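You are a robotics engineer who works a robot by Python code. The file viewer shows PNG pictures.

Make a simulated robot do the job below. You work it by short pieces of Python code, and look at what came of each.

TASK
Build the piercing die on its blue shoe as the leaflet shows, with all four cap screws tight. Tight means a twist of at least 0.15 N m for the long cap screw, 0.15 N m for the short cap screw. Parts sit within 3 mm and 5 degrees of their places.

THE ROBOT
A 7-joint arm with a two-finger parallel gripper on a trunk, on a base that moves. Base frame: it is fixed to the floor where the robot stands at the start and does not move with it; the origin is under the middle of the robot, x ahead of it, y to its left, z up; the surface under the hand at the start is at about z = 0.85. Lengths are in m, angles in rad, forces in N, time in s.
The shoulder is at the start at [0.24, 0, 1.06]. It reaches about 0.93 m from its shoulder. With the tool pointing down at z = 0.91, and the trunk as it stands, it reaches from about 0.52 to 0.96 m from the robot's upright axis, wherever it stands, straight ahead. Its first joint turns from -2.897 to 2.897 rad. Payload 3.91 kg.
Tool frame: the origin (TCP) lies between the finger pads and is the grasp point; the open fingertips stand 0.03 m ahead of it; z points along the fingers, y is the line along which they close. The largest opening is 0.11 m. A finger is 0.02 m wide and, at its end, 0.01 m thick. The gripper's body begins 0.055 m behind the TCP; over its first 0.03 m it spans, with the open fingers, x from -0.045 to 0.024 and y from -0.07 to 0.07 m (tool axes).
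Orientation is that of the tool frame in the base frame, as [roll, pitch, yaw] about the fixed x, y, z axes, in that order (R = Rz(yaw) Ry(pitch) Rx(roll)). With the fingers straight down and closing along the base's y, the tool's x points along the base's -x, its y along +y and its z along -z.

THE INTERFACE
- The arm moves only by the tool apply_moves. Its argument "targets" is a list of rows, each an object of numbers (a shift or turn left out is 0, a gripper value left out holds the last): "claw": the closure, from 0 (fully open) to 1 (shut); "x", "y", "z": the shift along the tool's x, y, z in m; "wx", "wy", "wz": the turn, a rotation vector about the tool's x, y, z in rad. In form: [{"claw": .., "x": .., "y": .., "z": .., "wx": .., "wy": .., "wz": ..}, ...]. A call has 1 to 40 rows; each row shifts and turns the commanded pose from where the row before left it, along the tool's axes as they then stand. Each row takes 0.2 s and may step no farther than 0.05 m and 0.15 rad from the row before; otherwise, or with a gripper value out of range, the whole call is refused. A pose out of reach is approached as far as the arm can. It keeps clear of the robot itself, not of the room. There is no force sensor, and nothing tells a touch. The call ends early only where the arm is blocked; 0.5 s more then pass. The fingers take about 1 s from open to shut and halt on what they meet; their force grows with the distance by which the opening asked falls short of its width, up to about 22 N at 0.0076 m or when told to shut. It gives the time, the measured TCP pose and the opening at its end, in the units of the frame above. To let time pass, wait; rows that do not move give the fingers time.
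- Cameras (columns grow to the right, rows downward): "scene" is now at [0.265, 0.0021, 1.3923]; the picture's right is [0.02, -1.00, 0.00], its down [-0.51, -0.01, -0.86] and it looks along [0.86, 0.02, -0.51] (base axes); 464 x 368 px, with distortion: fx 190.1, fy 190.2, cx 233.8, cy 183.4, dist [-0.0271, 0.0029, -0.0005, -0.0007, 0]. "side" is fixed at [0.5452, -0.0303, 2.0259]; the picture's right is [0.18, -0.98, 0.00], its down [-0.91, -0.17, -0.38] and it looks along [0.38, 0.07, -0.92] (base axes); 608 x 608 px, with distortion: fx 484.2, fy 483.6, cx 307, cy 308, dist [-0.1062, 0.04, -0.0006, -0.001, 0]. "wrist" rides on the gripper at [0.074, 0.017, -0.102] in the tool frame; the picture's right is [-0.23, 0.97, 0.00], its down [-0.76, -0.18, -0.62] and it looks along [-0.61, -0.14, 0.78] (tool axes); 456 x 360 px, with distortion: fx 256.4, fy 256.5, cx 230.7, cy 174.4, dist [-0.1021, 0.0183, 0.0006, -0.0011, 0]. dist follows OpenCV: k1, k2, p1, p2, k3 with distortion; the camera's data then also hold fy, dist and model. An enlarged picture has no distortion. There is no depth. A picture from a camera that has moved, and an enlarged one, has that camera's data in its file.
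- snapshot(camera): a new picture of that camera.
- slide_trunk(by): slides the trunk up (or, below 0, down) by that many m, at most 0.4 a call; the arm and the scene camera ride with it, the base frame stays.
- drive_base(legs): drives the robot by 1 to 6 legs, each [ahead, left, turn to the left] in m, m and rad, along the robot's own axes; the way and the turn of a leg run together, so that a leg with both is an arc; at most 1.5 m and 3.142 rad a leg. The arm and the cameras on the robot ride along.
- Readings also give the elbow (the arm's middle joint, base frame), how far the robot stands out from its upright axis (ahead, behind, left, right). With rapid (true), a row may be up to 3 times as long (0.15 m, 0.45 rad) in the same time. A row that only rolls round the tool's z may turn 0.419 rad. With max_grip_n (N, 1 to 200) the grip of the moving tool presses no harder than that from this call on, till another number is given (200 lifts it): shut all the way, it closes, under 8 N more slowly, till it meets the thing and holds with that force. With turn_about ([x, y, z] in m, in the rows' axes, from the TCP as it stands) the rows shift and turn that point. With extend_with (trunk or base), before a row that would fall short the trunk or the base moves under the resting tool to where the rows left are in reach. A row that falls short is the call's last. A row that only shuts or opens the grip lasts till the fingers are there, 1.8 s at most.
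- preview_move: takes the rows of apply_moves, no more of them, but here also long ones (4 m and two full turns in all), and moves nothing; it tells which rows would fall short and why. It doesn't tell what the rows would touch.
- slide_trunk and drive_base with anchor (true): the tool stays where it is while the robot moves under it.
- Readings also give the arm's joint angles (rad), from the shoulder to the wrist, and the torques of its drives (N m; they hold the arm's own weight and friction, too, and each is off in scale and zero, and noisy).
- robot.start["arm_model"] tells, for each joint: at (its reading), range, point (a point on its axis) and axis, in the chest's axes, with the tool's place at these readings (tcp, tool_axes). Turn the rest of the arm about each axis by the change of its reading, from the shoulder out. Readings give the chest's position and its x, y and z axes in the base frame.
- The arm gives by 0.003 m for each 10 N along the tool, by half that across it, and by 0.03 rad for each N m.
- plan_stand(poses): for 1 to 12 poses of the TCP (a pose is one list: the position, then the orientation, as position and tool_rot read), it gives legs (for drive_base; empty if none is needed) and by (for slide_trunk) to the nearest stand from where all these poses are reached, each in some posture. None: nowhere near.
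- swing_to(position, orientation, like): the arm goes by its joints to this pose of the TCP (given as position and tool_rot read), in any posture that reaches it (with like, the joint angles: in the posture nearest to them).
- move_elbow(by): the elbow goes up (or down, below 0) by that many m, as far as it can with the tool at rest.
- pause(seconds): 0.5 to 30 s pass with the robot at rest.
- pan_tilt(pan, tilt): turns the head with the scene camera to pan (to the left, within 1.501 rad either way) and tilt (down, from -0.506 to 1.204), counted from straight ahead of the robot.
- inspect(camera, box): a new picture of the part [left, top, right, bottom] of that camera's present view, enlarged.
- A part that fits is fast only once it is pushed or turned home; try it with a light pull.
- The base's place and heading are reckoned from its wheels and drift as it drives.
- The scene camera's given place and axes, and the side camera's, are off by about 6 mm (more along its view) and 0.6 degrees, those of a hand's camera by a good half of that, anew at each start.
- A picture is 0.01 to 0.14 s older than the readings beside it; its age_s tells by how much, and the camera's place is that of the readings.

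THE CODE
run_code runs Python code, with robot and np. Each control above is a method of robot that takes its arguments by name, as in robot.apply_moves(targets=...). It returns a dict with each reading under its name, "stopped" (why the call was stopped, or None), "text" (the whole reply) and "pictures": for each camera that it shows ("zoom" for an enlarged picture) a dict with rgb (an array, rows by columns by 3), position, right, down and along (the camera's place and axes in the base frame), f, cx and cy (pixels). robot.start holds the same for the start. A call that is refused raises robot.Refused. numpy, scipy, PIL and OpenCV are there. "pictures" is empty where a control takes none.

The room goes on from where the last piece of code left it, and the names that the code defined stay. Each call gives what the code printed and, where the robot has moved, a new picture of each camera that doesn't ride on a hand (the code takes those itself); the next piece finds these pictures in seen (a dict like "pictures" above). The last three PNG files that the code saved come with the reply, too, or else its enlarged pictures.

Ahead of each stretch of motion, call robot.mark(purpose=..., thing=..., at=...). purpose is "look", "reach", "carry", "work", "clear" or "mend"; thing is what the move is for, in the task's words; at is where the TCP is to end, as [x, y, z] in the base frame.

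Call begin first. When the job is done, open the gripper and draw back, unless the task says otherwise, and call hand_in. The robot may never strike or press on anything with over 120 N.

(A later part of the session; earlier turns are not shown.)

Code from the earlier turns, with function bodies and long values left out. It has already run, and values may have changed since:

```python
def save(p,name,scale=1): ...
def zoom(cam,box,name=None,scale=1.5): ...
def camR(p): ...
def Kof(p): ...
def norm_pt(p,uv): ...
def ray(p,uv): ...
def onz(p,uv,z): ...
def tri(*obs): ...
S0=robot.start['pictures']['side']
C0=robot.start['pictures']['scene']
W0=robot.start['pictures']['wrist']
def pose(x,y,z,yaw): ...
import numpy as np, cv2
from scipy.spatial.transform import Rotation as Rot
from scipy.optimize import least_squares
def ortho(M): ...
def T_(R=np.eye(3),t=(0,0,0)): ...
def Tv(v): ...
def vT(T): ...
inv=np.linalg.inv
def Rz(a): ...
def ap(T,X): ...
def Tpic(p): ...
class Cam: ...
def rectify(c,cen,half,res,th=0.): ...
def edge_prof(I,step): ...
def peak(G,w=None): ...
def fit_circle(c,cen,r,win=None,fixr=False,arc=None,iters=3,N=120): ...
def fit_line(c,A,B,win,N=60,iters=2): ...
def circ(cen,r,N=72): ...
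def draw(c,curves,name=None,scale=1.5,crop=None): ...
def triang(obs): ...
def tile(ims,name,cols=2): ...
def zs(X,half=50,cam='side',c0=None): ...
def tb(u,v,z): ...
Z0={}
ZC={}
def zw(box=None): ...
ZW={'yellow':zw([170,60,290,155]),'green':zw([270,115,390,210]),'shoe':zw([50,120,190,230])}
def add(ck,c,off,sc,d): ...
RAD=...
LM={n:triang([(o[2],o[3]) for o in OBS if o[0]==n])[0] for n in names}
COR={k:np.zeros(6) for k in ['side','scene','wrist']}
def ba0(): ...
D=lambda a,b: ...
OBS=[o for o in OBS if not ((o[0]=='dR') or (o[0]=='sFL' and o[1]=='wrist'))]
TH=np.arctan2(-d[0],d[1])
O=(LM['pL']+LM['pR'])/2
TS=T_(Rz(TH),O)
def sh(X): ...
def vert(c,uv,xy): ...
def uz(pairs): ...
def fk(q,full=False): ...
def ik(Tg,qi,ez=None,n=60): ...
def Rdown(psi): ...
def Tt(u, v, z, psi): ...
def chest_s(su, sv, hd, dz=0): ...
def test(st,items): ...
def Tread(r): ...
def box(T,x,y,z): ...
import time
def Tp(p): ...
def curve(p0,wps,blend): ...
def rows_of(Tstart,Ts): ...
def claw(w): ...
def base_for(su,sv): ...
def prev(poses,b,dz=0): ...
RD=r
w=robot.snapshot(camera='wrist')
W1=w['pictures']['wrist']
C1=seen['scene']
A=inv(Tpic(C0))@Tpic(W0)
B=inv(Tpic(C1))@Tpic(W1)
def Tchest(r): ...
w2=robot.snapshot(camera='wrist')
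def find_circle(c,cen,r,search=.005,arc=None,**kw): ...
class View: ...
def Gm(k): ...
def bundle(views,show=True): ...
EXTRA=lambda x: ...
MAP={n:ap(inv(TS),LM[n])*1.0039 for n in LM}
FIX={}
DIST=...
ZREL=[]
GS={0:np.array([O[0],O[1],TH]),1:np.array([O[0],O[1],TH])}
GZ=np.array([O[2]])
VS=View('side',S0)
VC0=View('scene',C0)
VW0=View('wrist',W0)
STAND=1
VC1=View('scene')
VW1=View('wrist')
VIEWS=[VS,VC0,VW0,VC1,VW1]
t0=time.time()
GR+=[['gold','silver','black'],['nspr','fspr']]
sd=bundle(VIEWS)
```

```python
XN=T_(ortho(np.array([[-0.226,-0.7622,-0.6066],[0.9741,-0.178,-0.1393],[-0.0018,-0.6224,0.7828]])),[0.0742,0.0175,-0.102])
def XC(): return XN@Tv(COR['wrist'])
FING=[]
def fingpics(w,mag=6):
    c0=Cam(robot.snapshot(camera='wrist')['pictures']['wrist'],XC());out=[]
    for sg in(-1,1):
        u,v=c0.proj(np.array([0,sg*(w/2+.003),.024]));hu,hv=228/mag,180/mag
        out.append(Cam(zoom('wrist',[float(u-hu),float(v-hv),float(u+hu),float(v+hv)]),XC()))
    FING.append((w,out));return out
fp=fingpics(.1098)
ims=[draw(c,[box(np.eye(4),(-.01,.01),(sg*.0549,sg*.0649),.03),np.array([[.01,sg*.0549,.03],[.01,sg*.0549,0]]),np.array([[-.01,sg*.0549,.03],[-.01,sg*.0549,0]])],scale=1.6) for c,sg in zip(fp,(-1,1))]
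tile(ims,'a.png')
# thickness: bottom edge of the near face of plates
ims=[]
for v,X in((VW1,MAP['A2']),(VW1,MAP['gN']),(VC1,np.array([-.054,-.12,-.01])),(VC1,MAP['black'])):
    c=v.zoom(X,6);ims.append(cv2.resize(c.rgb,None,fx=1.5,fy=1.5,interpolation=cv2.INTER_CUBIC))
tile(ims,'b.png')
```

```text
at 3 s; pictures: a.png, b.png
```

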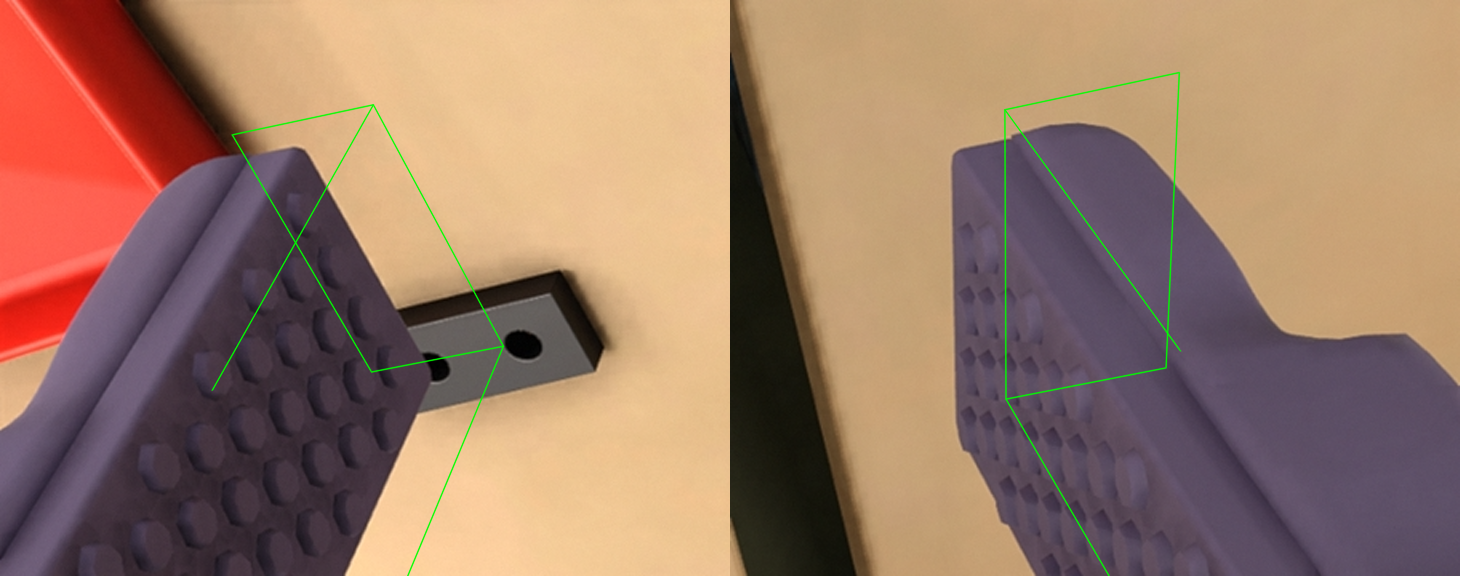

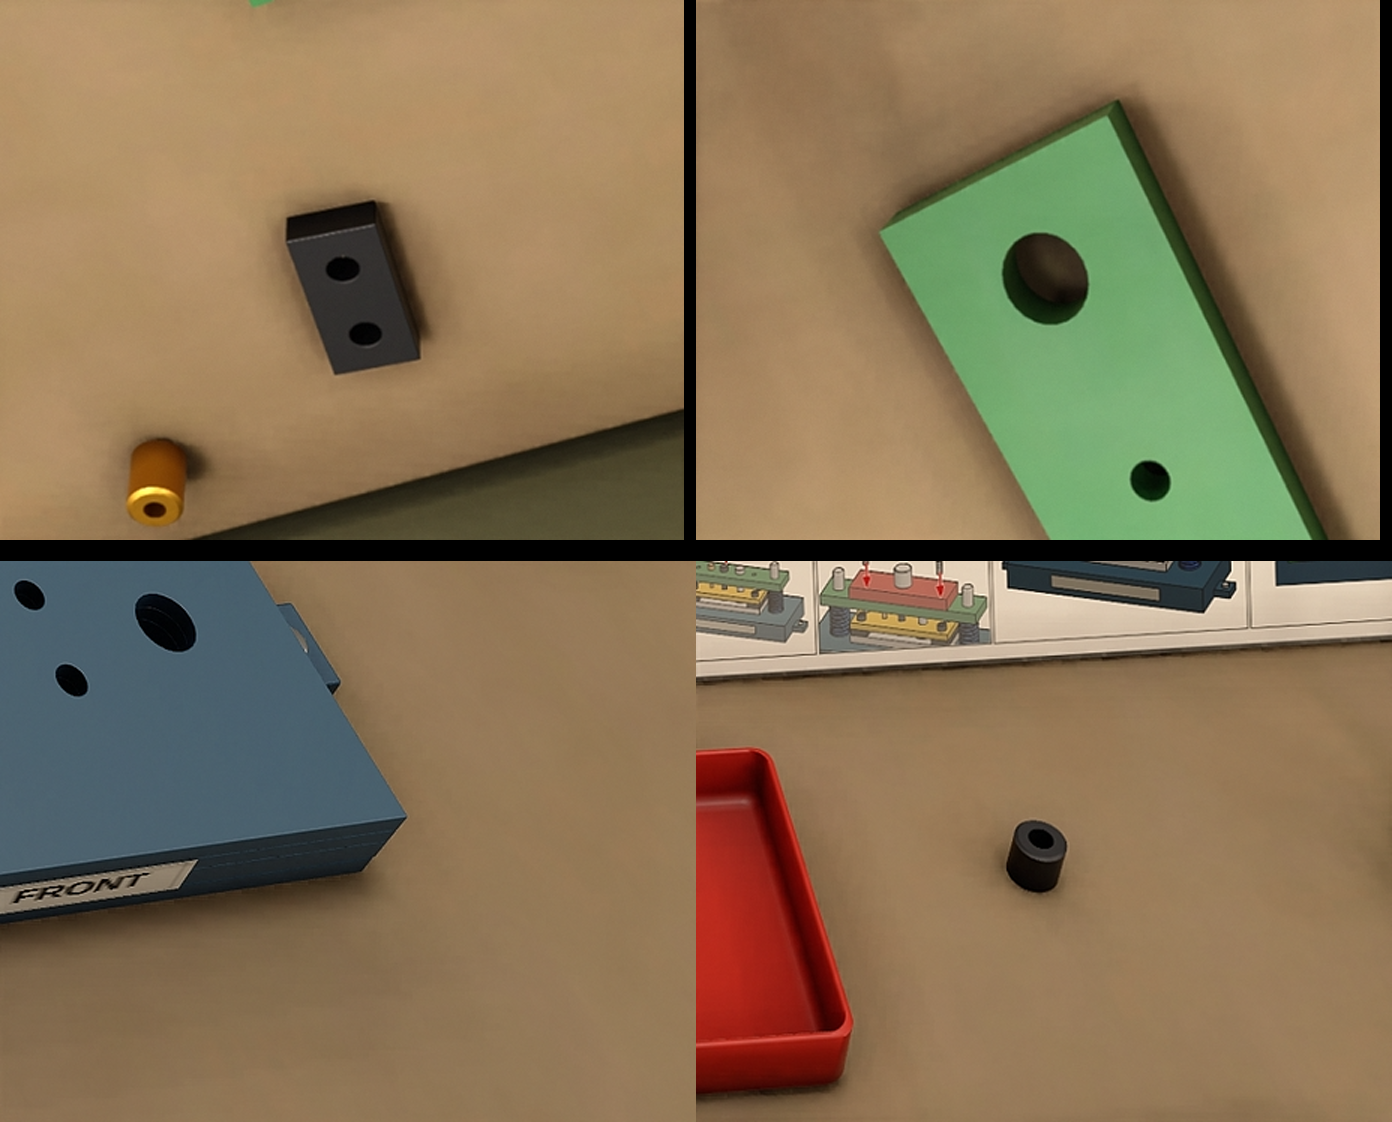

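```python
pts=[(0,(.01,-.0549,.03),(301,145)),(0,(-.01,-.0549,.03),(435,377)),(1,(.01,.0549,.03),(951-730,150)),(1,(-.01,.0549,.03),(957-730,440))]
def f(x):
    r=[]
    for i,X,uv in pts:
        X=np.array(X)*[x[3]/.01,1,1]+x[:3];r+=list(fp[i].proj(X)-((np.array(uv)+.5)/1.6-.5))
    return r
o=least_squares(f,[0,0,0,.01],x_scale=.001);print(o.x*1000,o.fun)
cs=[VW1.cams[-2],VW1.cams[-1],VC1.cams[-2],VC1.cams[-1]]
def thick(c,top,bot,z):
    X=c.onz((np.array(top)+.5)/1.5-.5,z);return np.round(X*1000,1),np.round(vert(c,(np.array(bot)+.5)/1.5-.5,X)*1000,1)
print(thick(cs[0],(286.5,241),(287,218),-.025),thick(cs[0],(378,224),(375,201),-.025))
print(thick(cs[2],(406,817-561),(362,871-561),0))
print(thick(cs[1],(879-696,233),(897-696,213),-.0189))
# pocket depth from the side camera
c=Cam(Z0['shoeR'].p,VS.T)
for zz in(-.004,-.005,-.006,-.007,-.008,-.009,-.01):
    th=np.linspace(-.6,.6,30)+np.arctan2(*(MAP['hs']-VS.T[:3,3])[1::-1]);P=np.stack([.0125*np.cos(th),.0125*np.sin(th)-.028,0*th+zz],-1);print(zz,c.samp(P).mean(0).round(0),end=';')
```

```text
[-0.0012 -3.9959 -3.2982  9.8263] [ 0.1919  0.4949  0.6436  3.8017 -0.2276 -0.4937 -0.5418 -3.4865]
(array([412.1, 406.5, -25. ]), array([412.1, 406.5, -34. ])) (array([415.2, 430.5, -25. ]), array([415. , 429.9, -34. ]))
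(array([ -54.9, -134.4,    0. ]), array([ -54.9, -134.4,  -33.7]))
(array([101.4, 420. , -18.9]), array([101.4, 420. , -35.1]))
-0.004 [ 7. 16. 25.];-0.005 [ 6. 15. 23.];-0.006 [ 7. 15. 23.];-0.007 [11. 18. 25.];-0.008 [17. 24. 31.];-0.009 [26. 32. 39.];-0.01 [35. 41. 48.];
at 3 s; pictures: none, as the robot has not moved
```

```python
FO=[(fp[i],np.array(X)*[.985,1,1],(np.array(uv)+.5)/1.6-.5) for i,X,uv in pts]
def EXTRA(x):
    T=XN@Tv(x[12:18]);r=[]
    for c,X,uv in FO:
        Y=(X-T[:3,3])@T[:3,:3];r.append((c.n2p(Y[:2]/Y[2])-uv)/4)
    return r
sd=bundle(VIEWS)
open('mot2.py','w').write('''
TIP=np.array([0,0,.03])
def Tcmd(p,trim):
    T=Tp(p);R=Rot.from_rotvec(trim[3:]).as_matrix()@T[:3,:3]
    return T_(R,ap(T,TIP)+trim[:3]-R@TIP)
def go(wps,blend=30,w=None,trim=None,wseg=0,pre=False,tail=0,**kw):
    global PC,TC,TRIM,RD
    P,sg=curve(PC,wps,blend);t1=TRIM if trim is None else np.array(trim,float);n=len(P)
    k=max(1,int((sg==0).sum())) if len(wps)>1 else n
    if len(wps)==1 and kw.pop('early',False): k=1
    Ts=[Tcmd(p,TRIM+(t1-TRIM)*min(1,(i+1)/k)) for i,p in enumerate(P)];rows=rows_of(TC,Ts)
    if w is not None: rows[int(np.argmax(sg>=wseg))]['claw']=claw(w)
    if pre: return n,robot.preview_move(targets=rows[:40])['text']
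    for i in range(0,n,40):
        r=robot.apply_moves(targets=rows[i:i+40]+([{}]*tail if i+40>=n else []),**kw);RD=r
        j=min(i+40,n)-1;PC=P[j].copy();TC=Ts[j]
        if r['stopped']: print('STOPPED',r['stopped']);print(r['text']);break
    TRIM=t1;rep(n);return r
def grip(w,**kw):
    global RD
    RD=robot.apply_moves(targets=[{'claw':claw(w)}],**kw);rep(1);return RD
def tipof(T):
    R=T[:3,:3];return np.r_[ap(T,TIP)*1000,np.degrees(np.arctan2(-R[0,1]*-1,-R[1,1])),R[0,2]*1000,R[1,2]*1000]
def err(T,Tn=None):
    Tn=Tp(PC) if Tn is None else Tn
    return np.r_[ap(T,TIP)-ap(Tn,TIP),Rot.from_matrix(T[:3,:3]@Tn[:3,:3].T).as_rotvec()]
def rep(n=0):
    T=inv(Gm(STAND))@Tread(RD);LOG.append((PC.copy(),TC.copy(),RD['joint angles'],RD['joint torques'],T,RD['clock']))
    print(f"[{n} rows t={RD['clock']}] PC",np.round(PC,2),'read-cmd',np.round(err(T,TC)*1000,1),'w',round(RD['gripper_width']*1000,1),'q',np.round(RD['joint angles'],2),'tq',RD['joint torques'],'elb',np.round(ap(inv(Gm(STAND)),RD['elbow'])*1000),'trunk',RD['trunk travel left (down, up)'][1],RD['stopped'] or '')
def mark(purpose,thing,p): robot.mark(purpose=purpose,thing=thing,at=[float(x) for x in (Gm(STAND)@Tp(p))[:3,3]])
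''')
exec(open('mot2.py').read());LOG=[]
Tv1=VW1.tool();Tr=inv(Gm(1))@Tread(RD);print(tipof(Tv1),tipof(Tr))
tp=ap(Tv1,TIP)*1000
PC=np.array([*tp,np.degrees(np.pi+.0056-GS[1][2]),0]);TRIM=np.zeros(6);TC=Tcmd(PC,TRIM);print(PC,err(Tv1)*1000)
g=MAP['gold']*1000
wp=[(g[0]-25,g[1],70,180,15),(g[0]-4,g[1],8,180,15,30)]
print(go(wp,pre=True,blend=40))
mark('reach','gold die button',(g[0],g[1],-23,180,15))
go(wp,w=40,blend=40)
V=View('wrist');save(V.p,'a.png',2)
```

```text
res [0.2, 0.29, 0.14, 0.27, 0.16]
wrist [ 4.53 -3.15  2.69  0.35 -3.25 -2.44] +- [0.32 0.29 0.54 1.27 1.67 1.82]
G {0: array([0.7666, 0.0591, 0.1457]), 1: array([0.7694, 0.0627, 0.1514])} z 0.8822 +- 0.8
[122.1256 528.3888 288.555  171.6542   0.0009  -0.8273] [122.8402 527.2728 288.1492 171.6473  -0.9033   0.7316]
[122.1256 528.3888 288.555  171.6478   0.    ] [ 0.      0.      0.     -0.8273 -0.0008  0.1119]
(14, 'every row is in reach')
[14 rows t=6.0] PC [478.78 338.54   8.   180.    15.  ] read-cmd [-0.  -2.   1.7 -4.4  3.8 -5. ] w 40.5 q [ 0.12  1.64 -1.52  0.93 -1.71  1.45 -2.46] tq [0.47, 18.1, 6.28, -0.26, -0.18, -0.32, 0.14] elb [115. 143. 204.] trunk 0.107
at 6 s; pictures: scene, side, a.png
```

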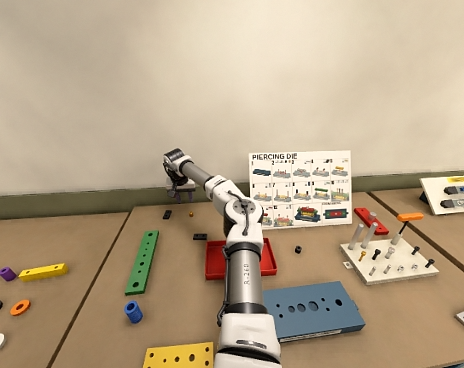

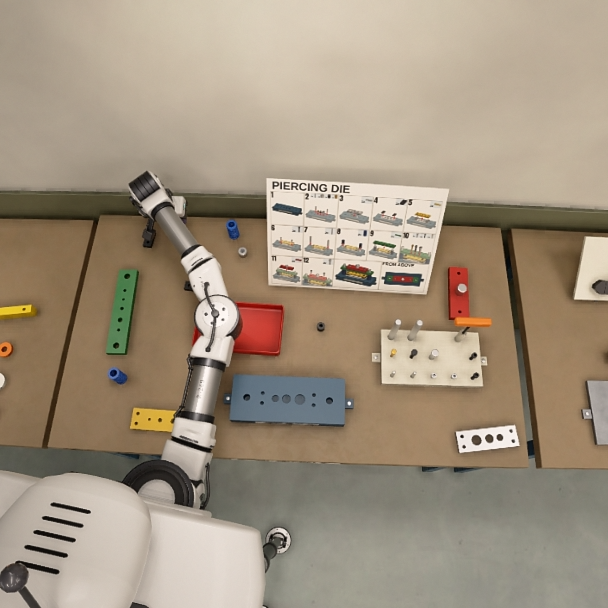

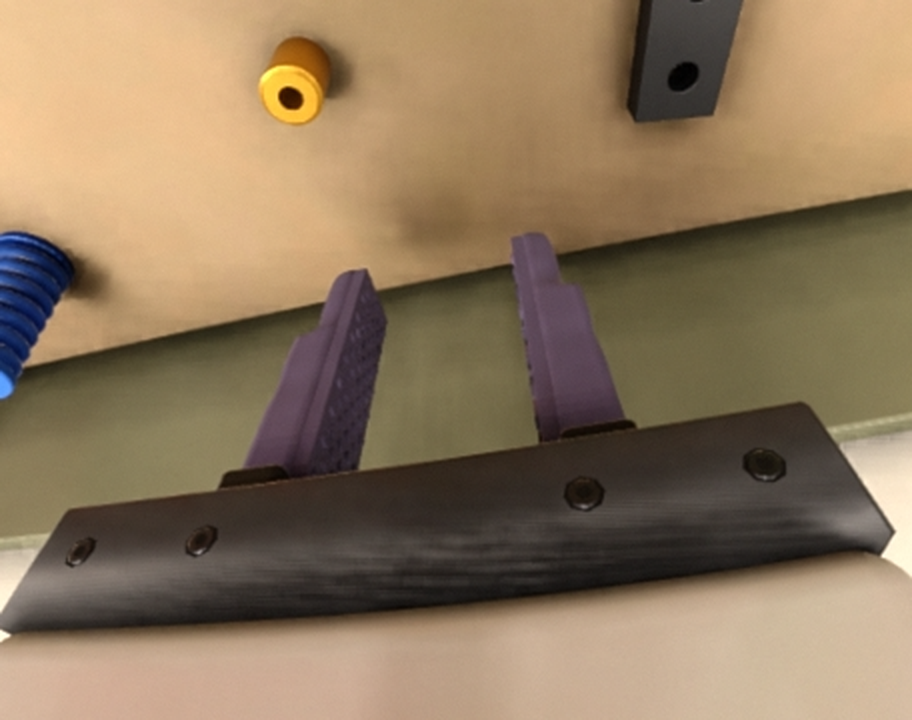

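```python
print(V.p['age_s'],tipof(V.tool()),np.round(V.T[:3,3]*1000,1))
V2=View('wrist');print(V2.p['age_s'],tipof(V2.tool()))
draw(V2.cams[0],[circ(MAP[n],RAD[n]) for n in['gold','A1','A2','fspr']]+[np.array([[.516,.2,-.034],[.516,.35,-.034],[.516,.5,-.034]]),(box(V2.tool(),(-.01,.01),(.02,.03),.03),(255,0,0))],'a.png',2)
print(RD['text'])
```

```text
0.017 [478.1097 337.866    9.9498 179.7095 256.0043  -6.8819] [374.  361.1 114.6]
0.017 [478.1097 337.866    9.9498 179.7095 256.0043  -6.8819]
clock: 6.0
position: [1.1844, 0.4665, 0.9209]
tool_rot: [-3.137, 0.258, -2.994]
gripper_width: 0.0405
joint angles: [0.119, 1.642, -1.52, 0.934, -1.707, 1.454, -2.463]
joint torques: [0.47, 18.1, 6.28, -0.26, -0.18, -0.32, 0.14]
elbow: [0.862, 0.2214, 1.0858]
joints allow a turn about the tool's z of: [5.585, -0.524]
trunk travel left (down, up): [-0.575, 0.107]
robot x, y, heading: [0.2627, 0.2232, 0.005]
stands out: [0.954, 0.34, 0.34, 0.34]
chest position: [0.4021, 0.2245, 1.0599]
chest axes: [[1.0, 0.0055, 0.0001], [-0.0055, 1.0, 0.0], [-0.0001, 0.0, 1.0]]
head pan, tilt: [0.023, 0.538]
at 6 s; pictures: a.png
```

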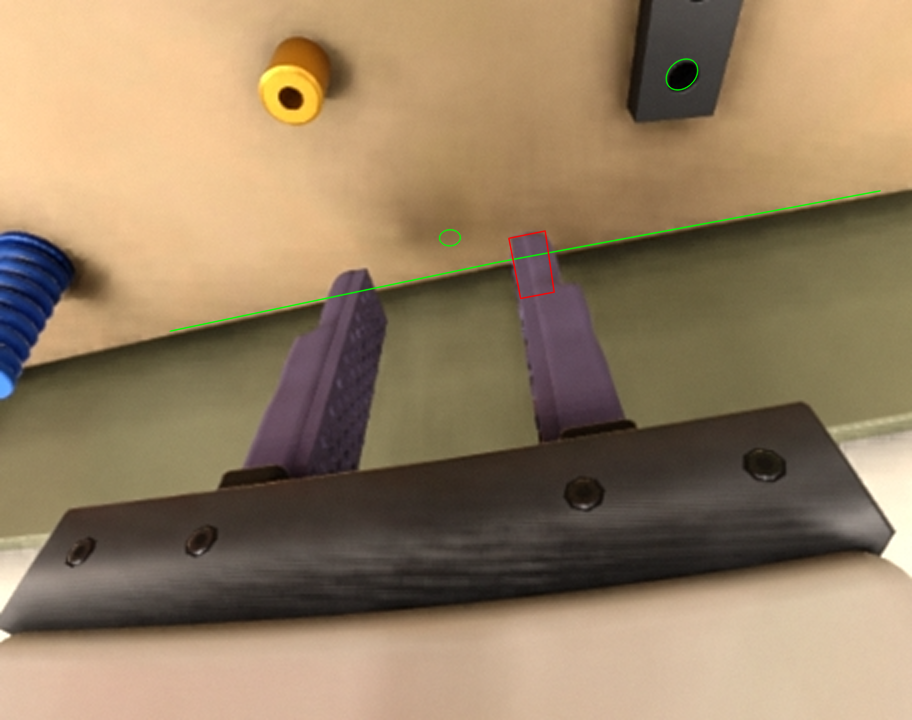

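```python
V=V2;MAP['gold0']=MAP['gold'].copy();RAD['gold0']=RAD['gold']
for v in VIEWS:
    if 'gold' in v.obs: v.obs['gold0']=v.obs.pop('gold')
GR[-2]=['gold0','gold','silver','black']
MAP['gold']=V.cams[0].onz(np.array([145,48.5]),-.0149);print(MAP['gold'])
V.see(['gold','A1'],.003)
VC=View('scene');VC.see(['gold','A1','A2','gF','gN','gs','black','pR','dR','hg','hs','sR','ys','yb','nspr','redN'],.003)
VS2=View('side');VS2.see(['silver','fspr','black','A1','A2','d1','d4','y1','gF','gN','nspr','redN','redF','pL','pR'],.003)
VIEWS+=[V,VC];sd=bundle(VIEWS);print(MAP['gold'],sd['gold']);print(tipof(V.tool()),V.noise*1000)
fp2=fingpics(.0405)
tile([draw(c,[box(np.eye(4),(-.01,.01),(sg*.02025,sg*.03025),.03),np.array([[.01,sg*.02025,.03],[.01,sg*.02025,0]]),np.array([[-.01,sg*.02025,.03],[-.01,sg*.02025,0]])],scale=1.6) for c,sg in zip(fp2,(-1,1))]+[draw(V.cams[1],[circ(MAP['gold'],.008),circ(MAP['gold']*[1,1,0]+[0,0,-.034],.008)],scale=1.6)],'a.png')
```

```text
[ 0.4262  0.3108 -0.0149]
gold: d=[ 0.39 -0.03] D=6.61 in=1.00 | A1: d=[1.11 0.72] D=8.76 in=0.80 | 
gold: d=[-0.22  0.27] D=6.26 in=1.00 | A1: d=[ 0.29 -0.15] D=8.69 in=1.00 | A2: d=[ 0.07 -0.14] D=8.71 in=0.99 | gF: d=[0.19 0.02] D=16.59 in=1.00 | gN: d=[ 0.07 -0.06] D=16.61 in=1.00 | gs: d=[ 0.07 -0.03] D=12.61 in=1.00 | black: d=[-0.08 -0.07] D=9.47 in=1.00 | pR: d=[-0.03 -0.06] D=16.53 in=1.00 | dR: d=[-0.02 -0.07] D=8.58 in=1.00 | hg: d=[-0.06 -0.03] D=16.70 in=1.00 | hs: d=[-0.05 -0.02] D=24.65 in=1.00 | sR: d=[-0.01 -0.07] D=8.61 in=1.00 | ys: d=[-0.06 -0.08] D=12.68 in=1.00 | yb: d=[-0.08 -0.09] D=9.69 in=1.00 | nspr: d=[-0.06 -0.14] D=17.45 in=1.00 | redN: d=[-0.24 -0.03] D=8.58 in=1.00 | 
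silver: d=[0.14 0.19] D=12.47 in=1.00 | fspr: d=[-0.24  0.18] D=17.45 in=1.00 | black: d=[0.09 0.09] D=9.42 in=1.00 | A1 FAIL (np.float64(0.38), np.float64(15.2)) | A2: d=[0.07 0.01] D=8.86 in=1.00 | d1: d=[0.01 0.03] D=8.93 in=1.00 | d4: d=[ 0.04 -0.03] D=8.93 in=1.00 | y1: d=[0.02 0.07] D=8.45 in=1.00 | gF: d=[-0.01  0.08] D=16.61 in=1.00 | gN: d=[-0.02  0.06] D=16.58 in=1.00 | nspr: d=[-0.01  0.02] D=17.39 in=1.00 | redN: d=[0.01 0.02] D=8.79 in=1.00 | redF: d=[ 0.01 -0.01] D=8.75 in=1.00 | pL: d=[0.01 0.04] D=16.73 in=1.00 | pR: d=[0.01 0.05] D=16.75 in=1.00 | 
res [0.22, 0.3, 0.15, 0.23, 0.18, 0.06, 0.24]
wrist [ 4.5  -3.26  2.6  -0.4  -3.07 -3.1 ] +- [0.28 0.28 0.54 1.1  1.23 1.36]
G {0: array([0.767 , 0.0592, 0.1466]), 1: array([0.77  , 0.0626, 0.1522])} z 0.8828 +- 0.67
[ 0.4256  0.3109 -0.0147] [0.0003 0.0003 0.0003]
[477.7371 337.4898   8.7565 179.6605 255.8864  -7.1673] [-0.1212 -0.4902  0.2552  0.0975 -0.0563 -0.0739]
at 6 s; pictures: a.png
```

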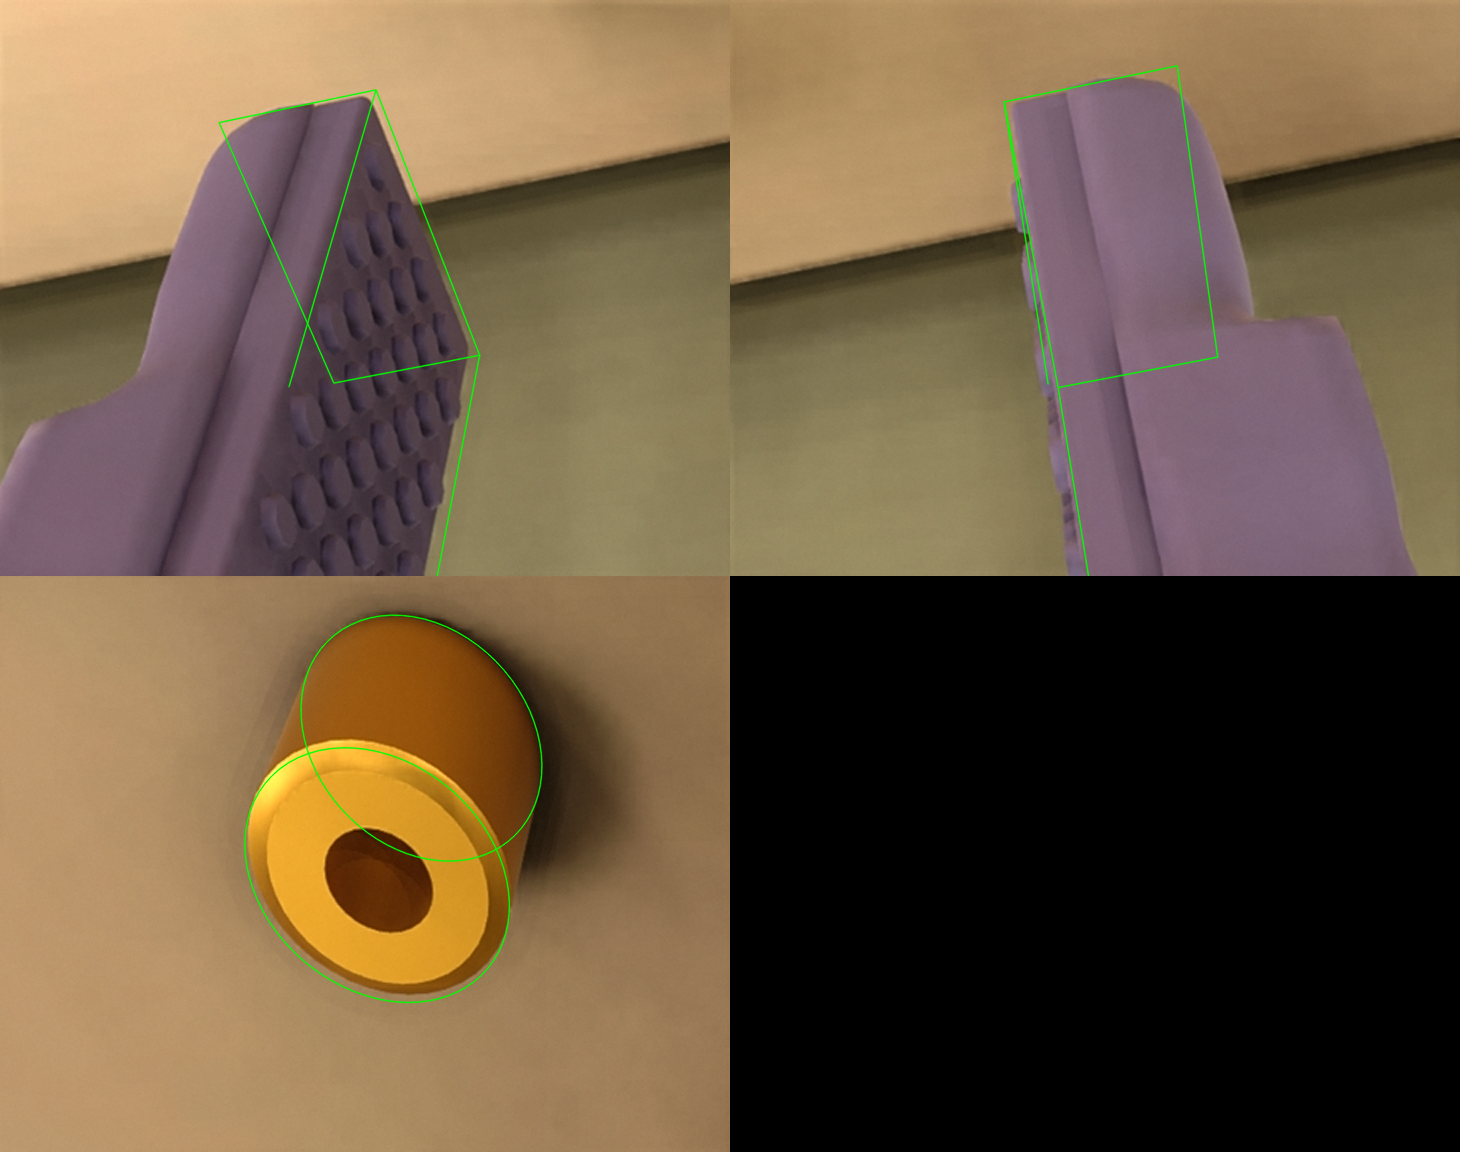

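```python
e=err(V.tool(),TC);print(e*1000)
g=MAP['gold']*1000
mark('reach','gold die button',(g[0],g[1],-24.5,180,0))
go([(g[0],g[1],6,180,0,35),(g[0],g[1],-24.5,180,0,20)],blend=18,trim=np.r_[-e[:3],0,0,0])
V=View('wrist');V.see(['gold','A1','A2'],.003);V.pnp();print(tipof(V.tool()),err(V.tool())*1000);save(V.p,'a.png',2)
```

```text
[-1.0407 -1.0507  0.7565 -5.8368  3.0129 -5.934 ]
[6 rows t=7.8] PC [425.63 310.9  -24.5  180.     0.  ] read-cmd [ 0.2 -1.3 -0.4  0.6  2.   2.4] w 40.5 q [ 0.15  1.6  -1.52  0.92 -1.58  1.63 -2.52] tq [0.47, 17.95, 6.31, -0.17, 0.14, 0.09, 0.13] elb [115. 129. 188.] trunk 0.107 
gold: d=[-0.34 -1.48] D=6.51 in=1.00 | A1: d=[-0.58 -2.01] D=8.66 in=0.93 | A2: d=[-0.45 -1.97] D=8.69 in=0.88 | 
pnp 3 shift [-0.04  1.48  0.48] rot [-0.4  0.7  1.1] res 0.43
[ 426.2519  311.6674  -25.0234 -179.7804   -1.3436    1.1532] [ 0.6192  0.7683 -0.5234  1.1558  1.3414  3.8333]
at 8 s; pictures: scene, side, a.png
```

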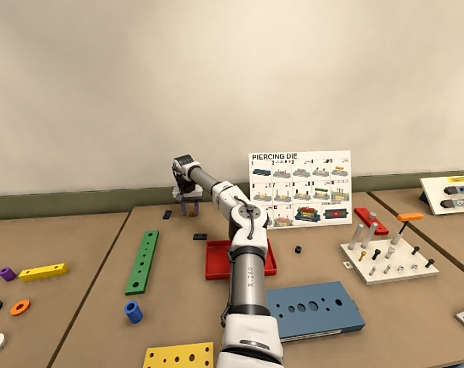

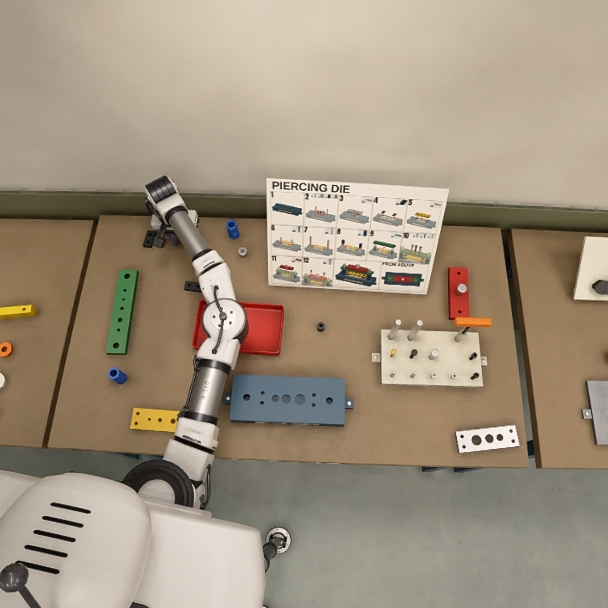

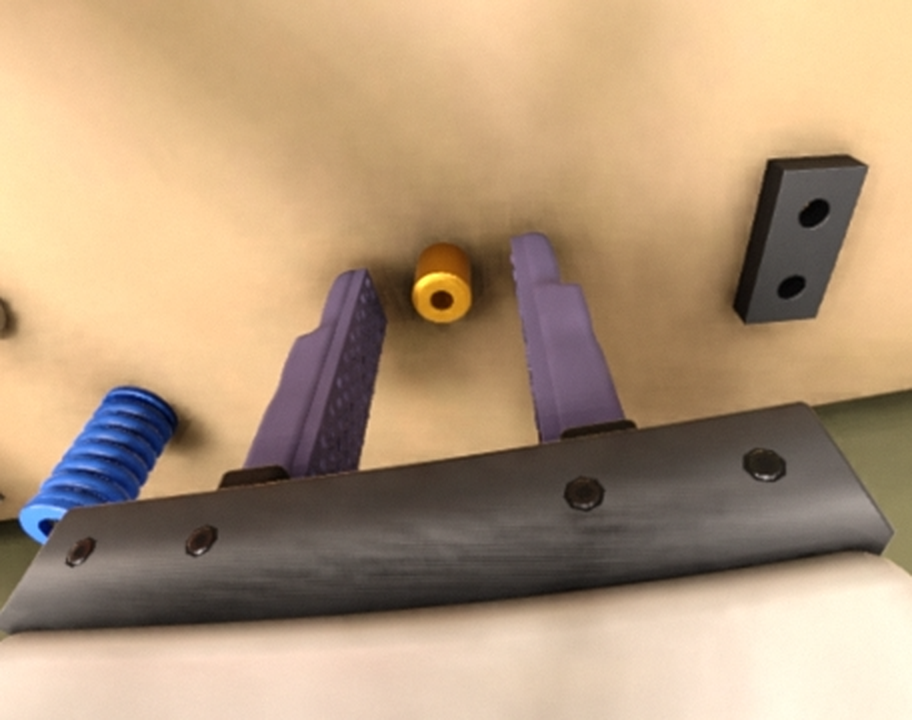

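```python
TH_=T_(np.diag([1.,-1,-1]),TIP)  # level hand frame at the fingertips, z up
def Hof(V): return V.tool()@TH_
def hcam(c): return Cam(c.p,inv(TH_)@XC())
def held(V,X,r,search=.002,arc=None,mag=5,**kw):
    c=hcam(V.best(ap(Hof(V),X),r+.003,mag));f=find_circle(c,X,r,search,arc=arc,**kw)
    print('held',np.round(f['c']*1000,2),'D',round(f['r']*2000,2),'in',round(f['inl'],2));f['cam']=c;return f
VIEWS.append(V)
grip(0)
V=View('wrist');V.see(['A1','A2'],.003);V.pnp()
Xh=ap(inv(Hof(V)),MAP['gold']);f=held(V,Xh,RAD['gold']);Xh=f['c']
if abs(RD['gripper_width']-.015)<.004:
    mark('carry','gold die button',(0,30,1.5,90,0))
    g=PC.copy()
    go([(g[0],g[1],40,180,0),(0,30,50,90,0),(0,30,15,90,0,25)],blend=[35,25])
    V=View('wrist');V.see(['pL','dL','sL','hb','hs','dR','sR','pR'],.003);V.pnp();print(tipof(V.tool()),err(V.tool())*1000);save(V.p,'a.png',2)
    f=held(V,Xh,RAD['gold']);print(ap(Hof(V),f['c'])*1000)
```

```text
[1 rows t=8.7] PC [425.63 310.9  -24.5  180.     0.  ] read-cmd [-0.2 -1.3  0.1  0.6  2.   2.4] w 14.8 q [ 0.15  1.6  -1.52  0.92 -1.58  1.63 -2.52] tq [-0.12, 17.64, 6.12, -0.25, 0.1, 0.05, 0.07] elb [115. 129. 188.] trunk 0.107 
A1: d=[ 0.45 -1.94] D=8.70 in=0.90 | A2: d=[ 0.48 -1.87] D=8.73 in=0.93 | 
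pnp 2 shift [-0.47  1.79 -0.  ] rot [-0.3  0.7 -0.5] res 0.35
held [ 1.06  0.4  10.06] D 6.54 in 1.0
[17 rows t=12.5] PC [ 0. 30. 15. 90.  0.] read-cmd [-1.3 -0.5 -1.9  3.   0.6  3. ] w 14.8 q [ 1.71  1.61 -1.34  2.48 -1.36  1.68 -0.94] tq [0.46, 9.44, 6.35, -1.25, 0.14, -0.05, 0.05] elb [-307. -155.  200.] trunk 0.107 
pL: d=[-2.55 -0.82] D=16.77 in=0.78 | dL: d=[-2.65 -0.66] D=8.91 in=0.95 | sL: d=[-2.62 -0.68] D=8.73 in=0.96 | hb FAIL (np.float64(0.35), np.float64(20.1)) | hs FAIL (np.float64(0.32), np.float64(24.7)) | dR FAIL (np.float64(0.49), np.float64(14.7)) | sR FAIL (np.float64(0.18), np.float64(8.7)) | pR FAIL (np.float64(0.55), np.float64(16.6)) | 
pnp 3 shift [2.59 0.81 0.47] rot [ 0.3  0.8 -0.2] res 0.57
[ 1.6293 32.2117 12.1589 90.1095 -0.5958  1.8534] [ 1.6293  2.2117 -2.8411  1.8539  0.594   1.9107]
held [ 1.08  0.42 10.06] D 6.48 in 1.0
[ 1.2174 33.2732 22.2186]
at 13 s; pictures: scene, side, a.png
```

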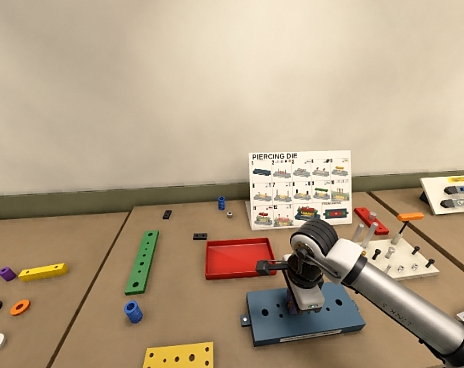

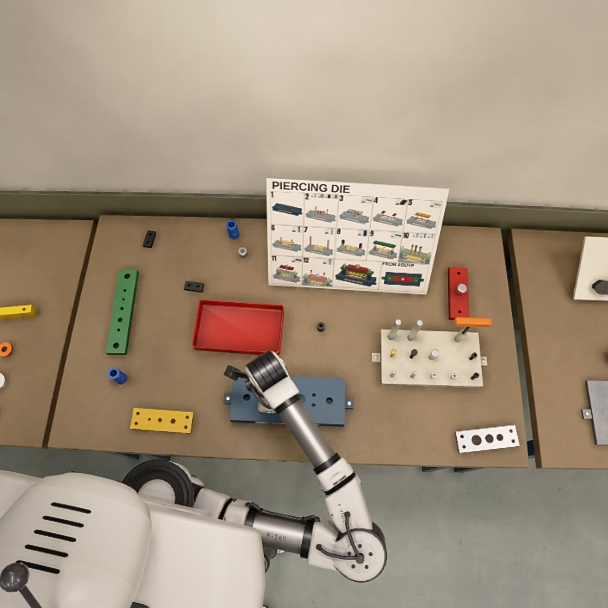

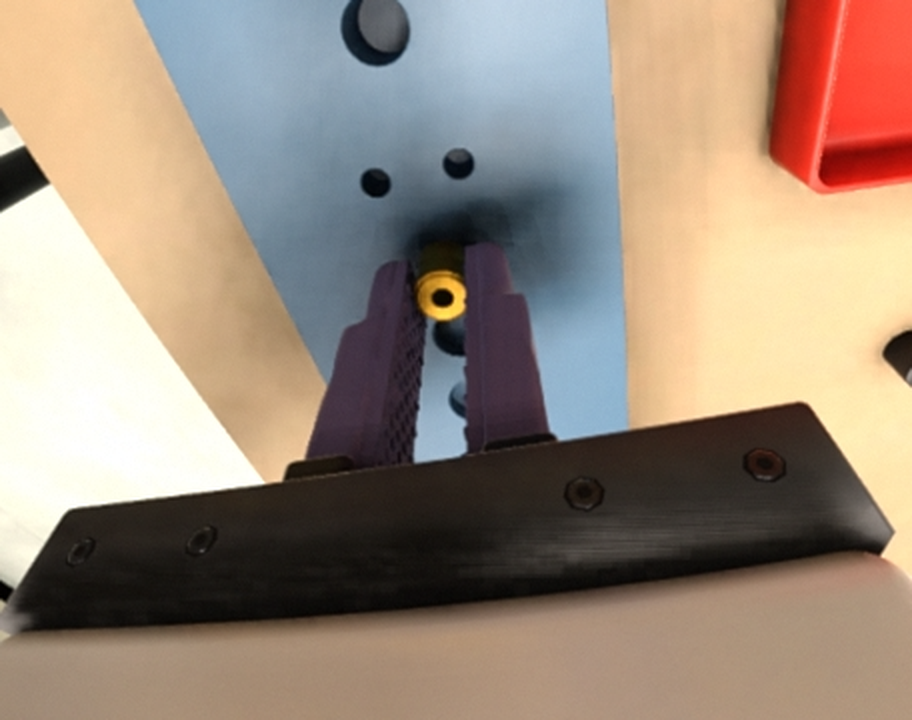

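```python
VIEWS.append(V);sd=bundle(VIEWS);print(np.round([v.noise*1000 for v in VIEWS if v.kind=='wrist'],1))
f=held(V,Xh,RAD['gold']);Xh=f['c'];P=ap(Hof(V),Xh);print(P*1000)
def nudge(d,dr=(0,0,0),n=1,**kw):
    """shift the command by d (m, shoe frame) and turn it by dr about the fingertips, in n rows"""
    global TRIM,TC,RD
    t1=TRIM+np.r_[d,dr];Ts=[Tcmd(PC,TRIM+(t1-TRIM)*(i+1)/n) for i in range(n)]
    RD=robot.apply_moves(targets=rows_of(TC,Ts),**kw);TC=Ts[-1];TRIM=t1;rep(n)
d=MAP['hg']-P;d[2]=0
nudge(d)
V=View('wrist');V.see(['pL','dL','sL'],.003);V.pnp();print(tipof(V.tool()));f=held(V,Xh,RAD['gold']);print(ap(Hof(V),f['c'])*1000)
c=V.zoom(ap(Hof(V),[0,0,0]),4);P=ap(Hof(V),f['c']);draw(c,[circ(MAP['hg'],RAD['hg']),(circ(P-[0,0,.018],.008),(255,0,0)),(circ(P-[0,0,.001],.008),(255,0,0))],'a.png',2)
```

```text
res [0.22, 0.3, 0.16, 0.23, 0.18, 0.2, 0.23, 0.16, 0.56]
wrist [ 4.6  -3.23  2.04 -0.02 -3.88 -1.59] +- [0.27 0.28 0.53 1.04 1.1  1.11]
G {0: array([0.7659, 0.0588, 0.1446]), 1: array([0.7683, 0.0624, 0.15  ])} z 0.883 +- 0.61
[[-0.1  0.2 -0.4 -0.2 -0.5 -0. ]
 [-0.3  0.1  0.1  0.  -0.5  0.2]
 [-1.1 -0.7  0.4  0.2 -0.1 -0.6]
 [ 0.6 -0.3 -0.5  0.1  0.3  0.4]
 [ 0.8 -0.4 -0.5  0.2  0.4  0. ]]
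held [ 1.19  0.41 10.06] D 6.51 in 1.0
[ 1.1326 32.9976 21.7594]
[1 rows t=13.0] PC [ 0. 30. 15. 90.  0.] read-cmd [-0.4 -0.2 -1.9  5.   0.6  5.2] w 14.8 q [ 1.72  1.61 -1.34  2.47 -1.36  1.68 -0.95] tq [0.01, 9.28, 5.96, -1.39, 0.03, 0.05, 0.09] elb [-311. -153.  201.] trunk 0.107 
pL: d=[-1.04  0.  ] D=16.80 in=0.66 | dL: d=[-1.02 -0.04] D=8.98 in=0.94 | sL: d=[-1.13 -0.06] D=8.80 in=0.93 | 
pnp 3 shift [ 0.96 -0.06 -0.36] rot [0.1 0.3 0.1] res 0.41
[ 1.0023 28.8203 12.1053 90.1973  0.8412  3.2099]
held [ 1.18  0.41 10.06] D 6.47 in 1.0
[ 0.5802 29.9699 22.1661]
at 13 s; pictures: scene, side, a.png
```

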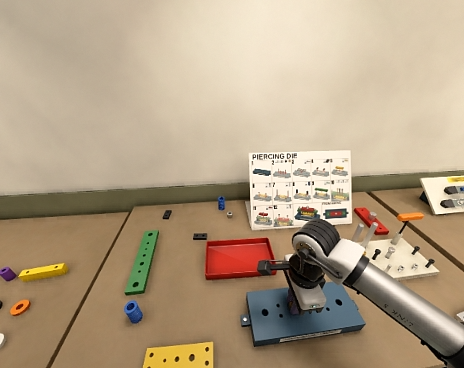

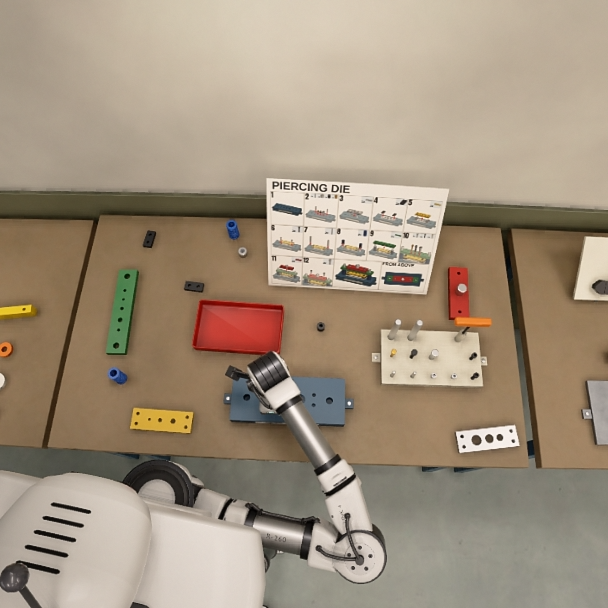

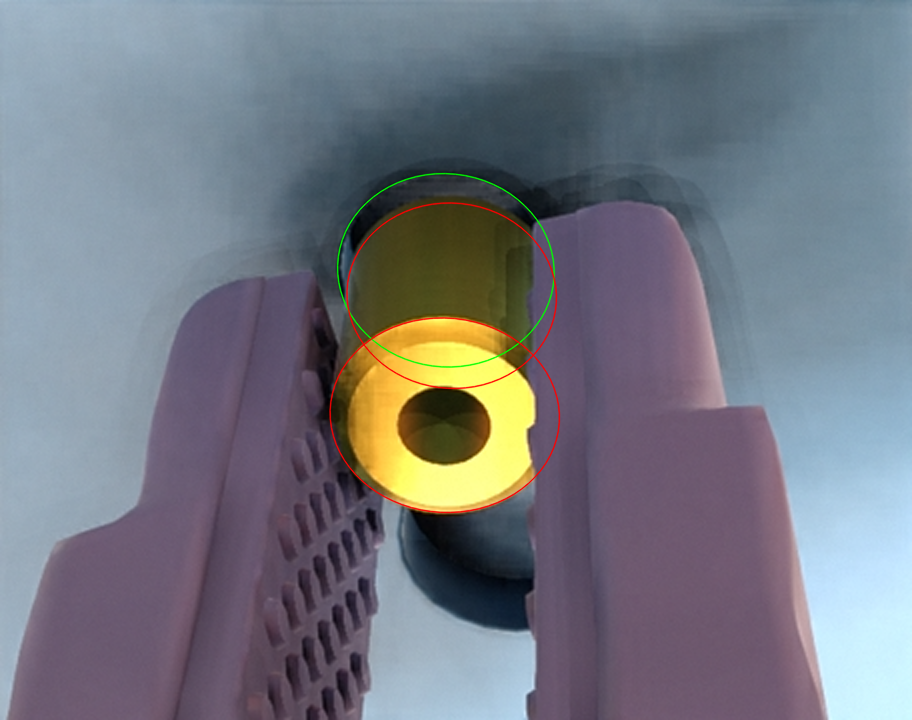

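```python
mark('work','gold die button',(0,30,1,90,0))
go([(0,30,15-11.2-2,90,0,5)],trim=TRIM+np.r_[-.0005,0,0,0,0,0],early=True)
V=View('wrist');V.see(['pL','dL','sL'],.003);V.pnp();print(tipof(V.tool()));f=held(V,Xh,RAD['gold']);print(ap(Hof(V),f['c'])*1000)
c=V.zoom(ap(Hof(V),[0,0,0]),4);P=ap(Hof(V),f['c']);draw(c,[circ(MAP['hg'],RAD['hg']),(circ(P-[0,0,.001],.008),(255,0,0))],'a.png',2)
```

```text
[3 rows t=13.8] PC [ 0.  30.   1.8 90.   0. ] read-cmd [ 1.2 -0.8  0.9  6.  -1.6  4.2] w 14.8 q [ 1.72  1.6  -1.37  2.48 -1.39  1.67 -0.96] tq [0.11, 9.44, 4.87, -1.94, -1.13, -0.23, 0.11] elb [-309. -152.  196.] trunk 0.107 
pL: d=[-1.14  0.05] D=16.72 in=0.63 | dL: d=[-1.05  0.18] D=8.94 in=0.93 | sL: d=[-1.11  0.06] D=8.79 in=0.93 | 
pnp 3 shift [ 1.05 -0.12  0.02] rot [ 0.1 -0.2  1.3] res 0.76
[ 0.4136 28.2973  1.8137 90.26   -1.8233  4.7455]
held [ 1.18  0.43 10.06] D 6.45 in 1.0
[ 0.0012 29.4313 11.8775]
at 14 s; pictures: scene, side, a.png
```

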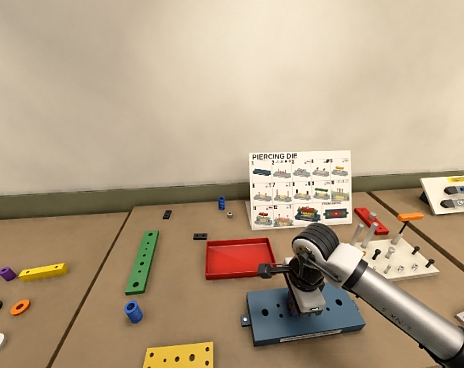

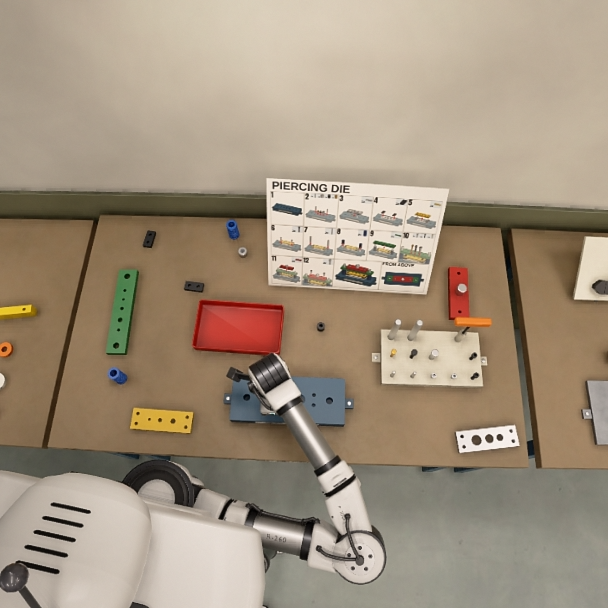

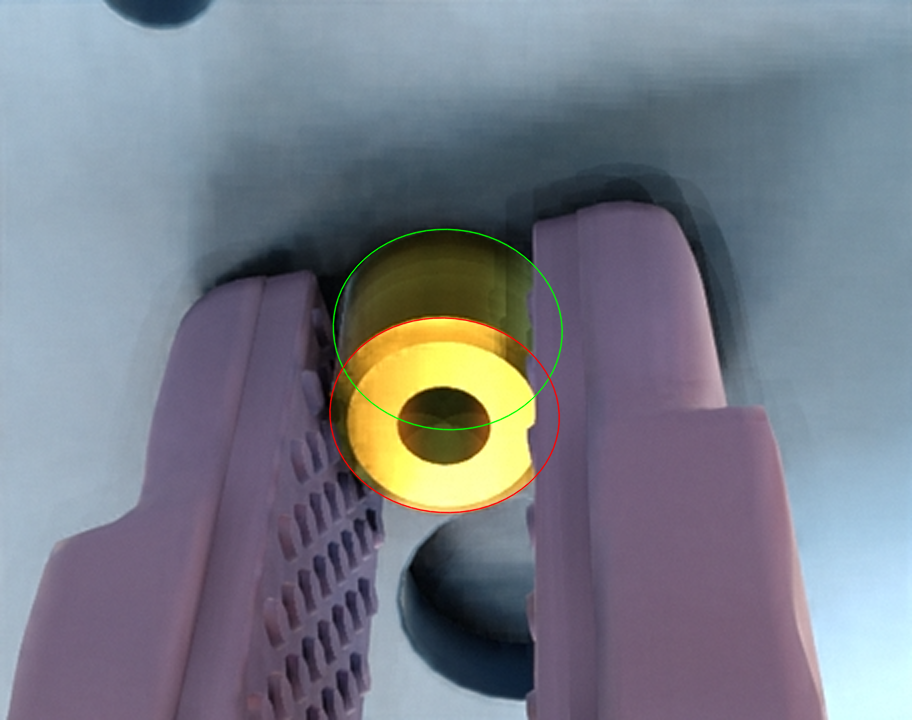

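```python
def force(i_free,i=-1):
    q=np.array(LOG[i][2]);T,P,A=fk(q,True);J=np.vstack([np.cross(A,ap(T,TIP)-P).T,A.T]);dt=np.array(LOG[i][3])-np.array(LOG[i_free][3])
    W=1/np.array([.4,.4,.3,.2,.1,.1,.05]);M=np.vstack([-J.T*W[:,None],np.diag([0,0,0,1/.15,1/.15,1/.3])])
    x=np.linalg.lstsq(M,np.r_[dt*W,np.zeros(6)],rcond=None)[0];R=Gm(STAND)[:3,:3].T@Tchest(RD)[:3,:3];return np.round(np.r_[R@x[:3],R@x[3:]],2)
i0=len(LOG)-2;print(force(i0))
go([(0,30,-2.7,90,0,3)]);print(force(i0))
V=View('wrist');V.see(['pL','dL','sL'],.003);V.pnp();print(tipof(V.tool()));f=held(V,Xh,RAD['gold']);print(ap(Hof(V),f['c'])*1000)
VC=View('scene');c=VC.zoom(MAP['hg'],6);save(c.rgb,'a.png',2)
```

```text
[-3.15  2.3   6.89  0.19  0.11  0.01]
[2 rows t=14.5] PC [ 0.  30.  -2.7 90.   0. ] read-cmd [ 1.2 -0.8  5.4 -1.  -0.4  4.2] w 14.8 q [ 1.72  1.6  -1.37  2.48 -1.39  1.67 -0.95] tq [-0.61, 7.9, 0.69, -1.06, -0.69, -0.58, 0.1] elb [-309. -152.  193.] trunk 0.107 
[-3.98  0.73 20.98  0.06 -0.01  0.01]
pL: d=[-0.08 -1.01] D=16.71 in=0.63 | dL: d=[-0.09 -0.94] D=8.88 in=0.99 | sL: d=[-0.14 -0.99] D=8.80 in=0.91 | 
pnp 3 shift [ 0.08  0.94 -0.01] rot [0.2 0.  0.4] res 0.5
[ 0.3965 28.3401  1.9123 90.158  -1.5505  0.3327]
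held [ 1.18  0.42 10.06] D 6.47 in 1.0
[-0.0157 29.5188 11.9708]
at 15 s; pictures: scene, side, a.png
```

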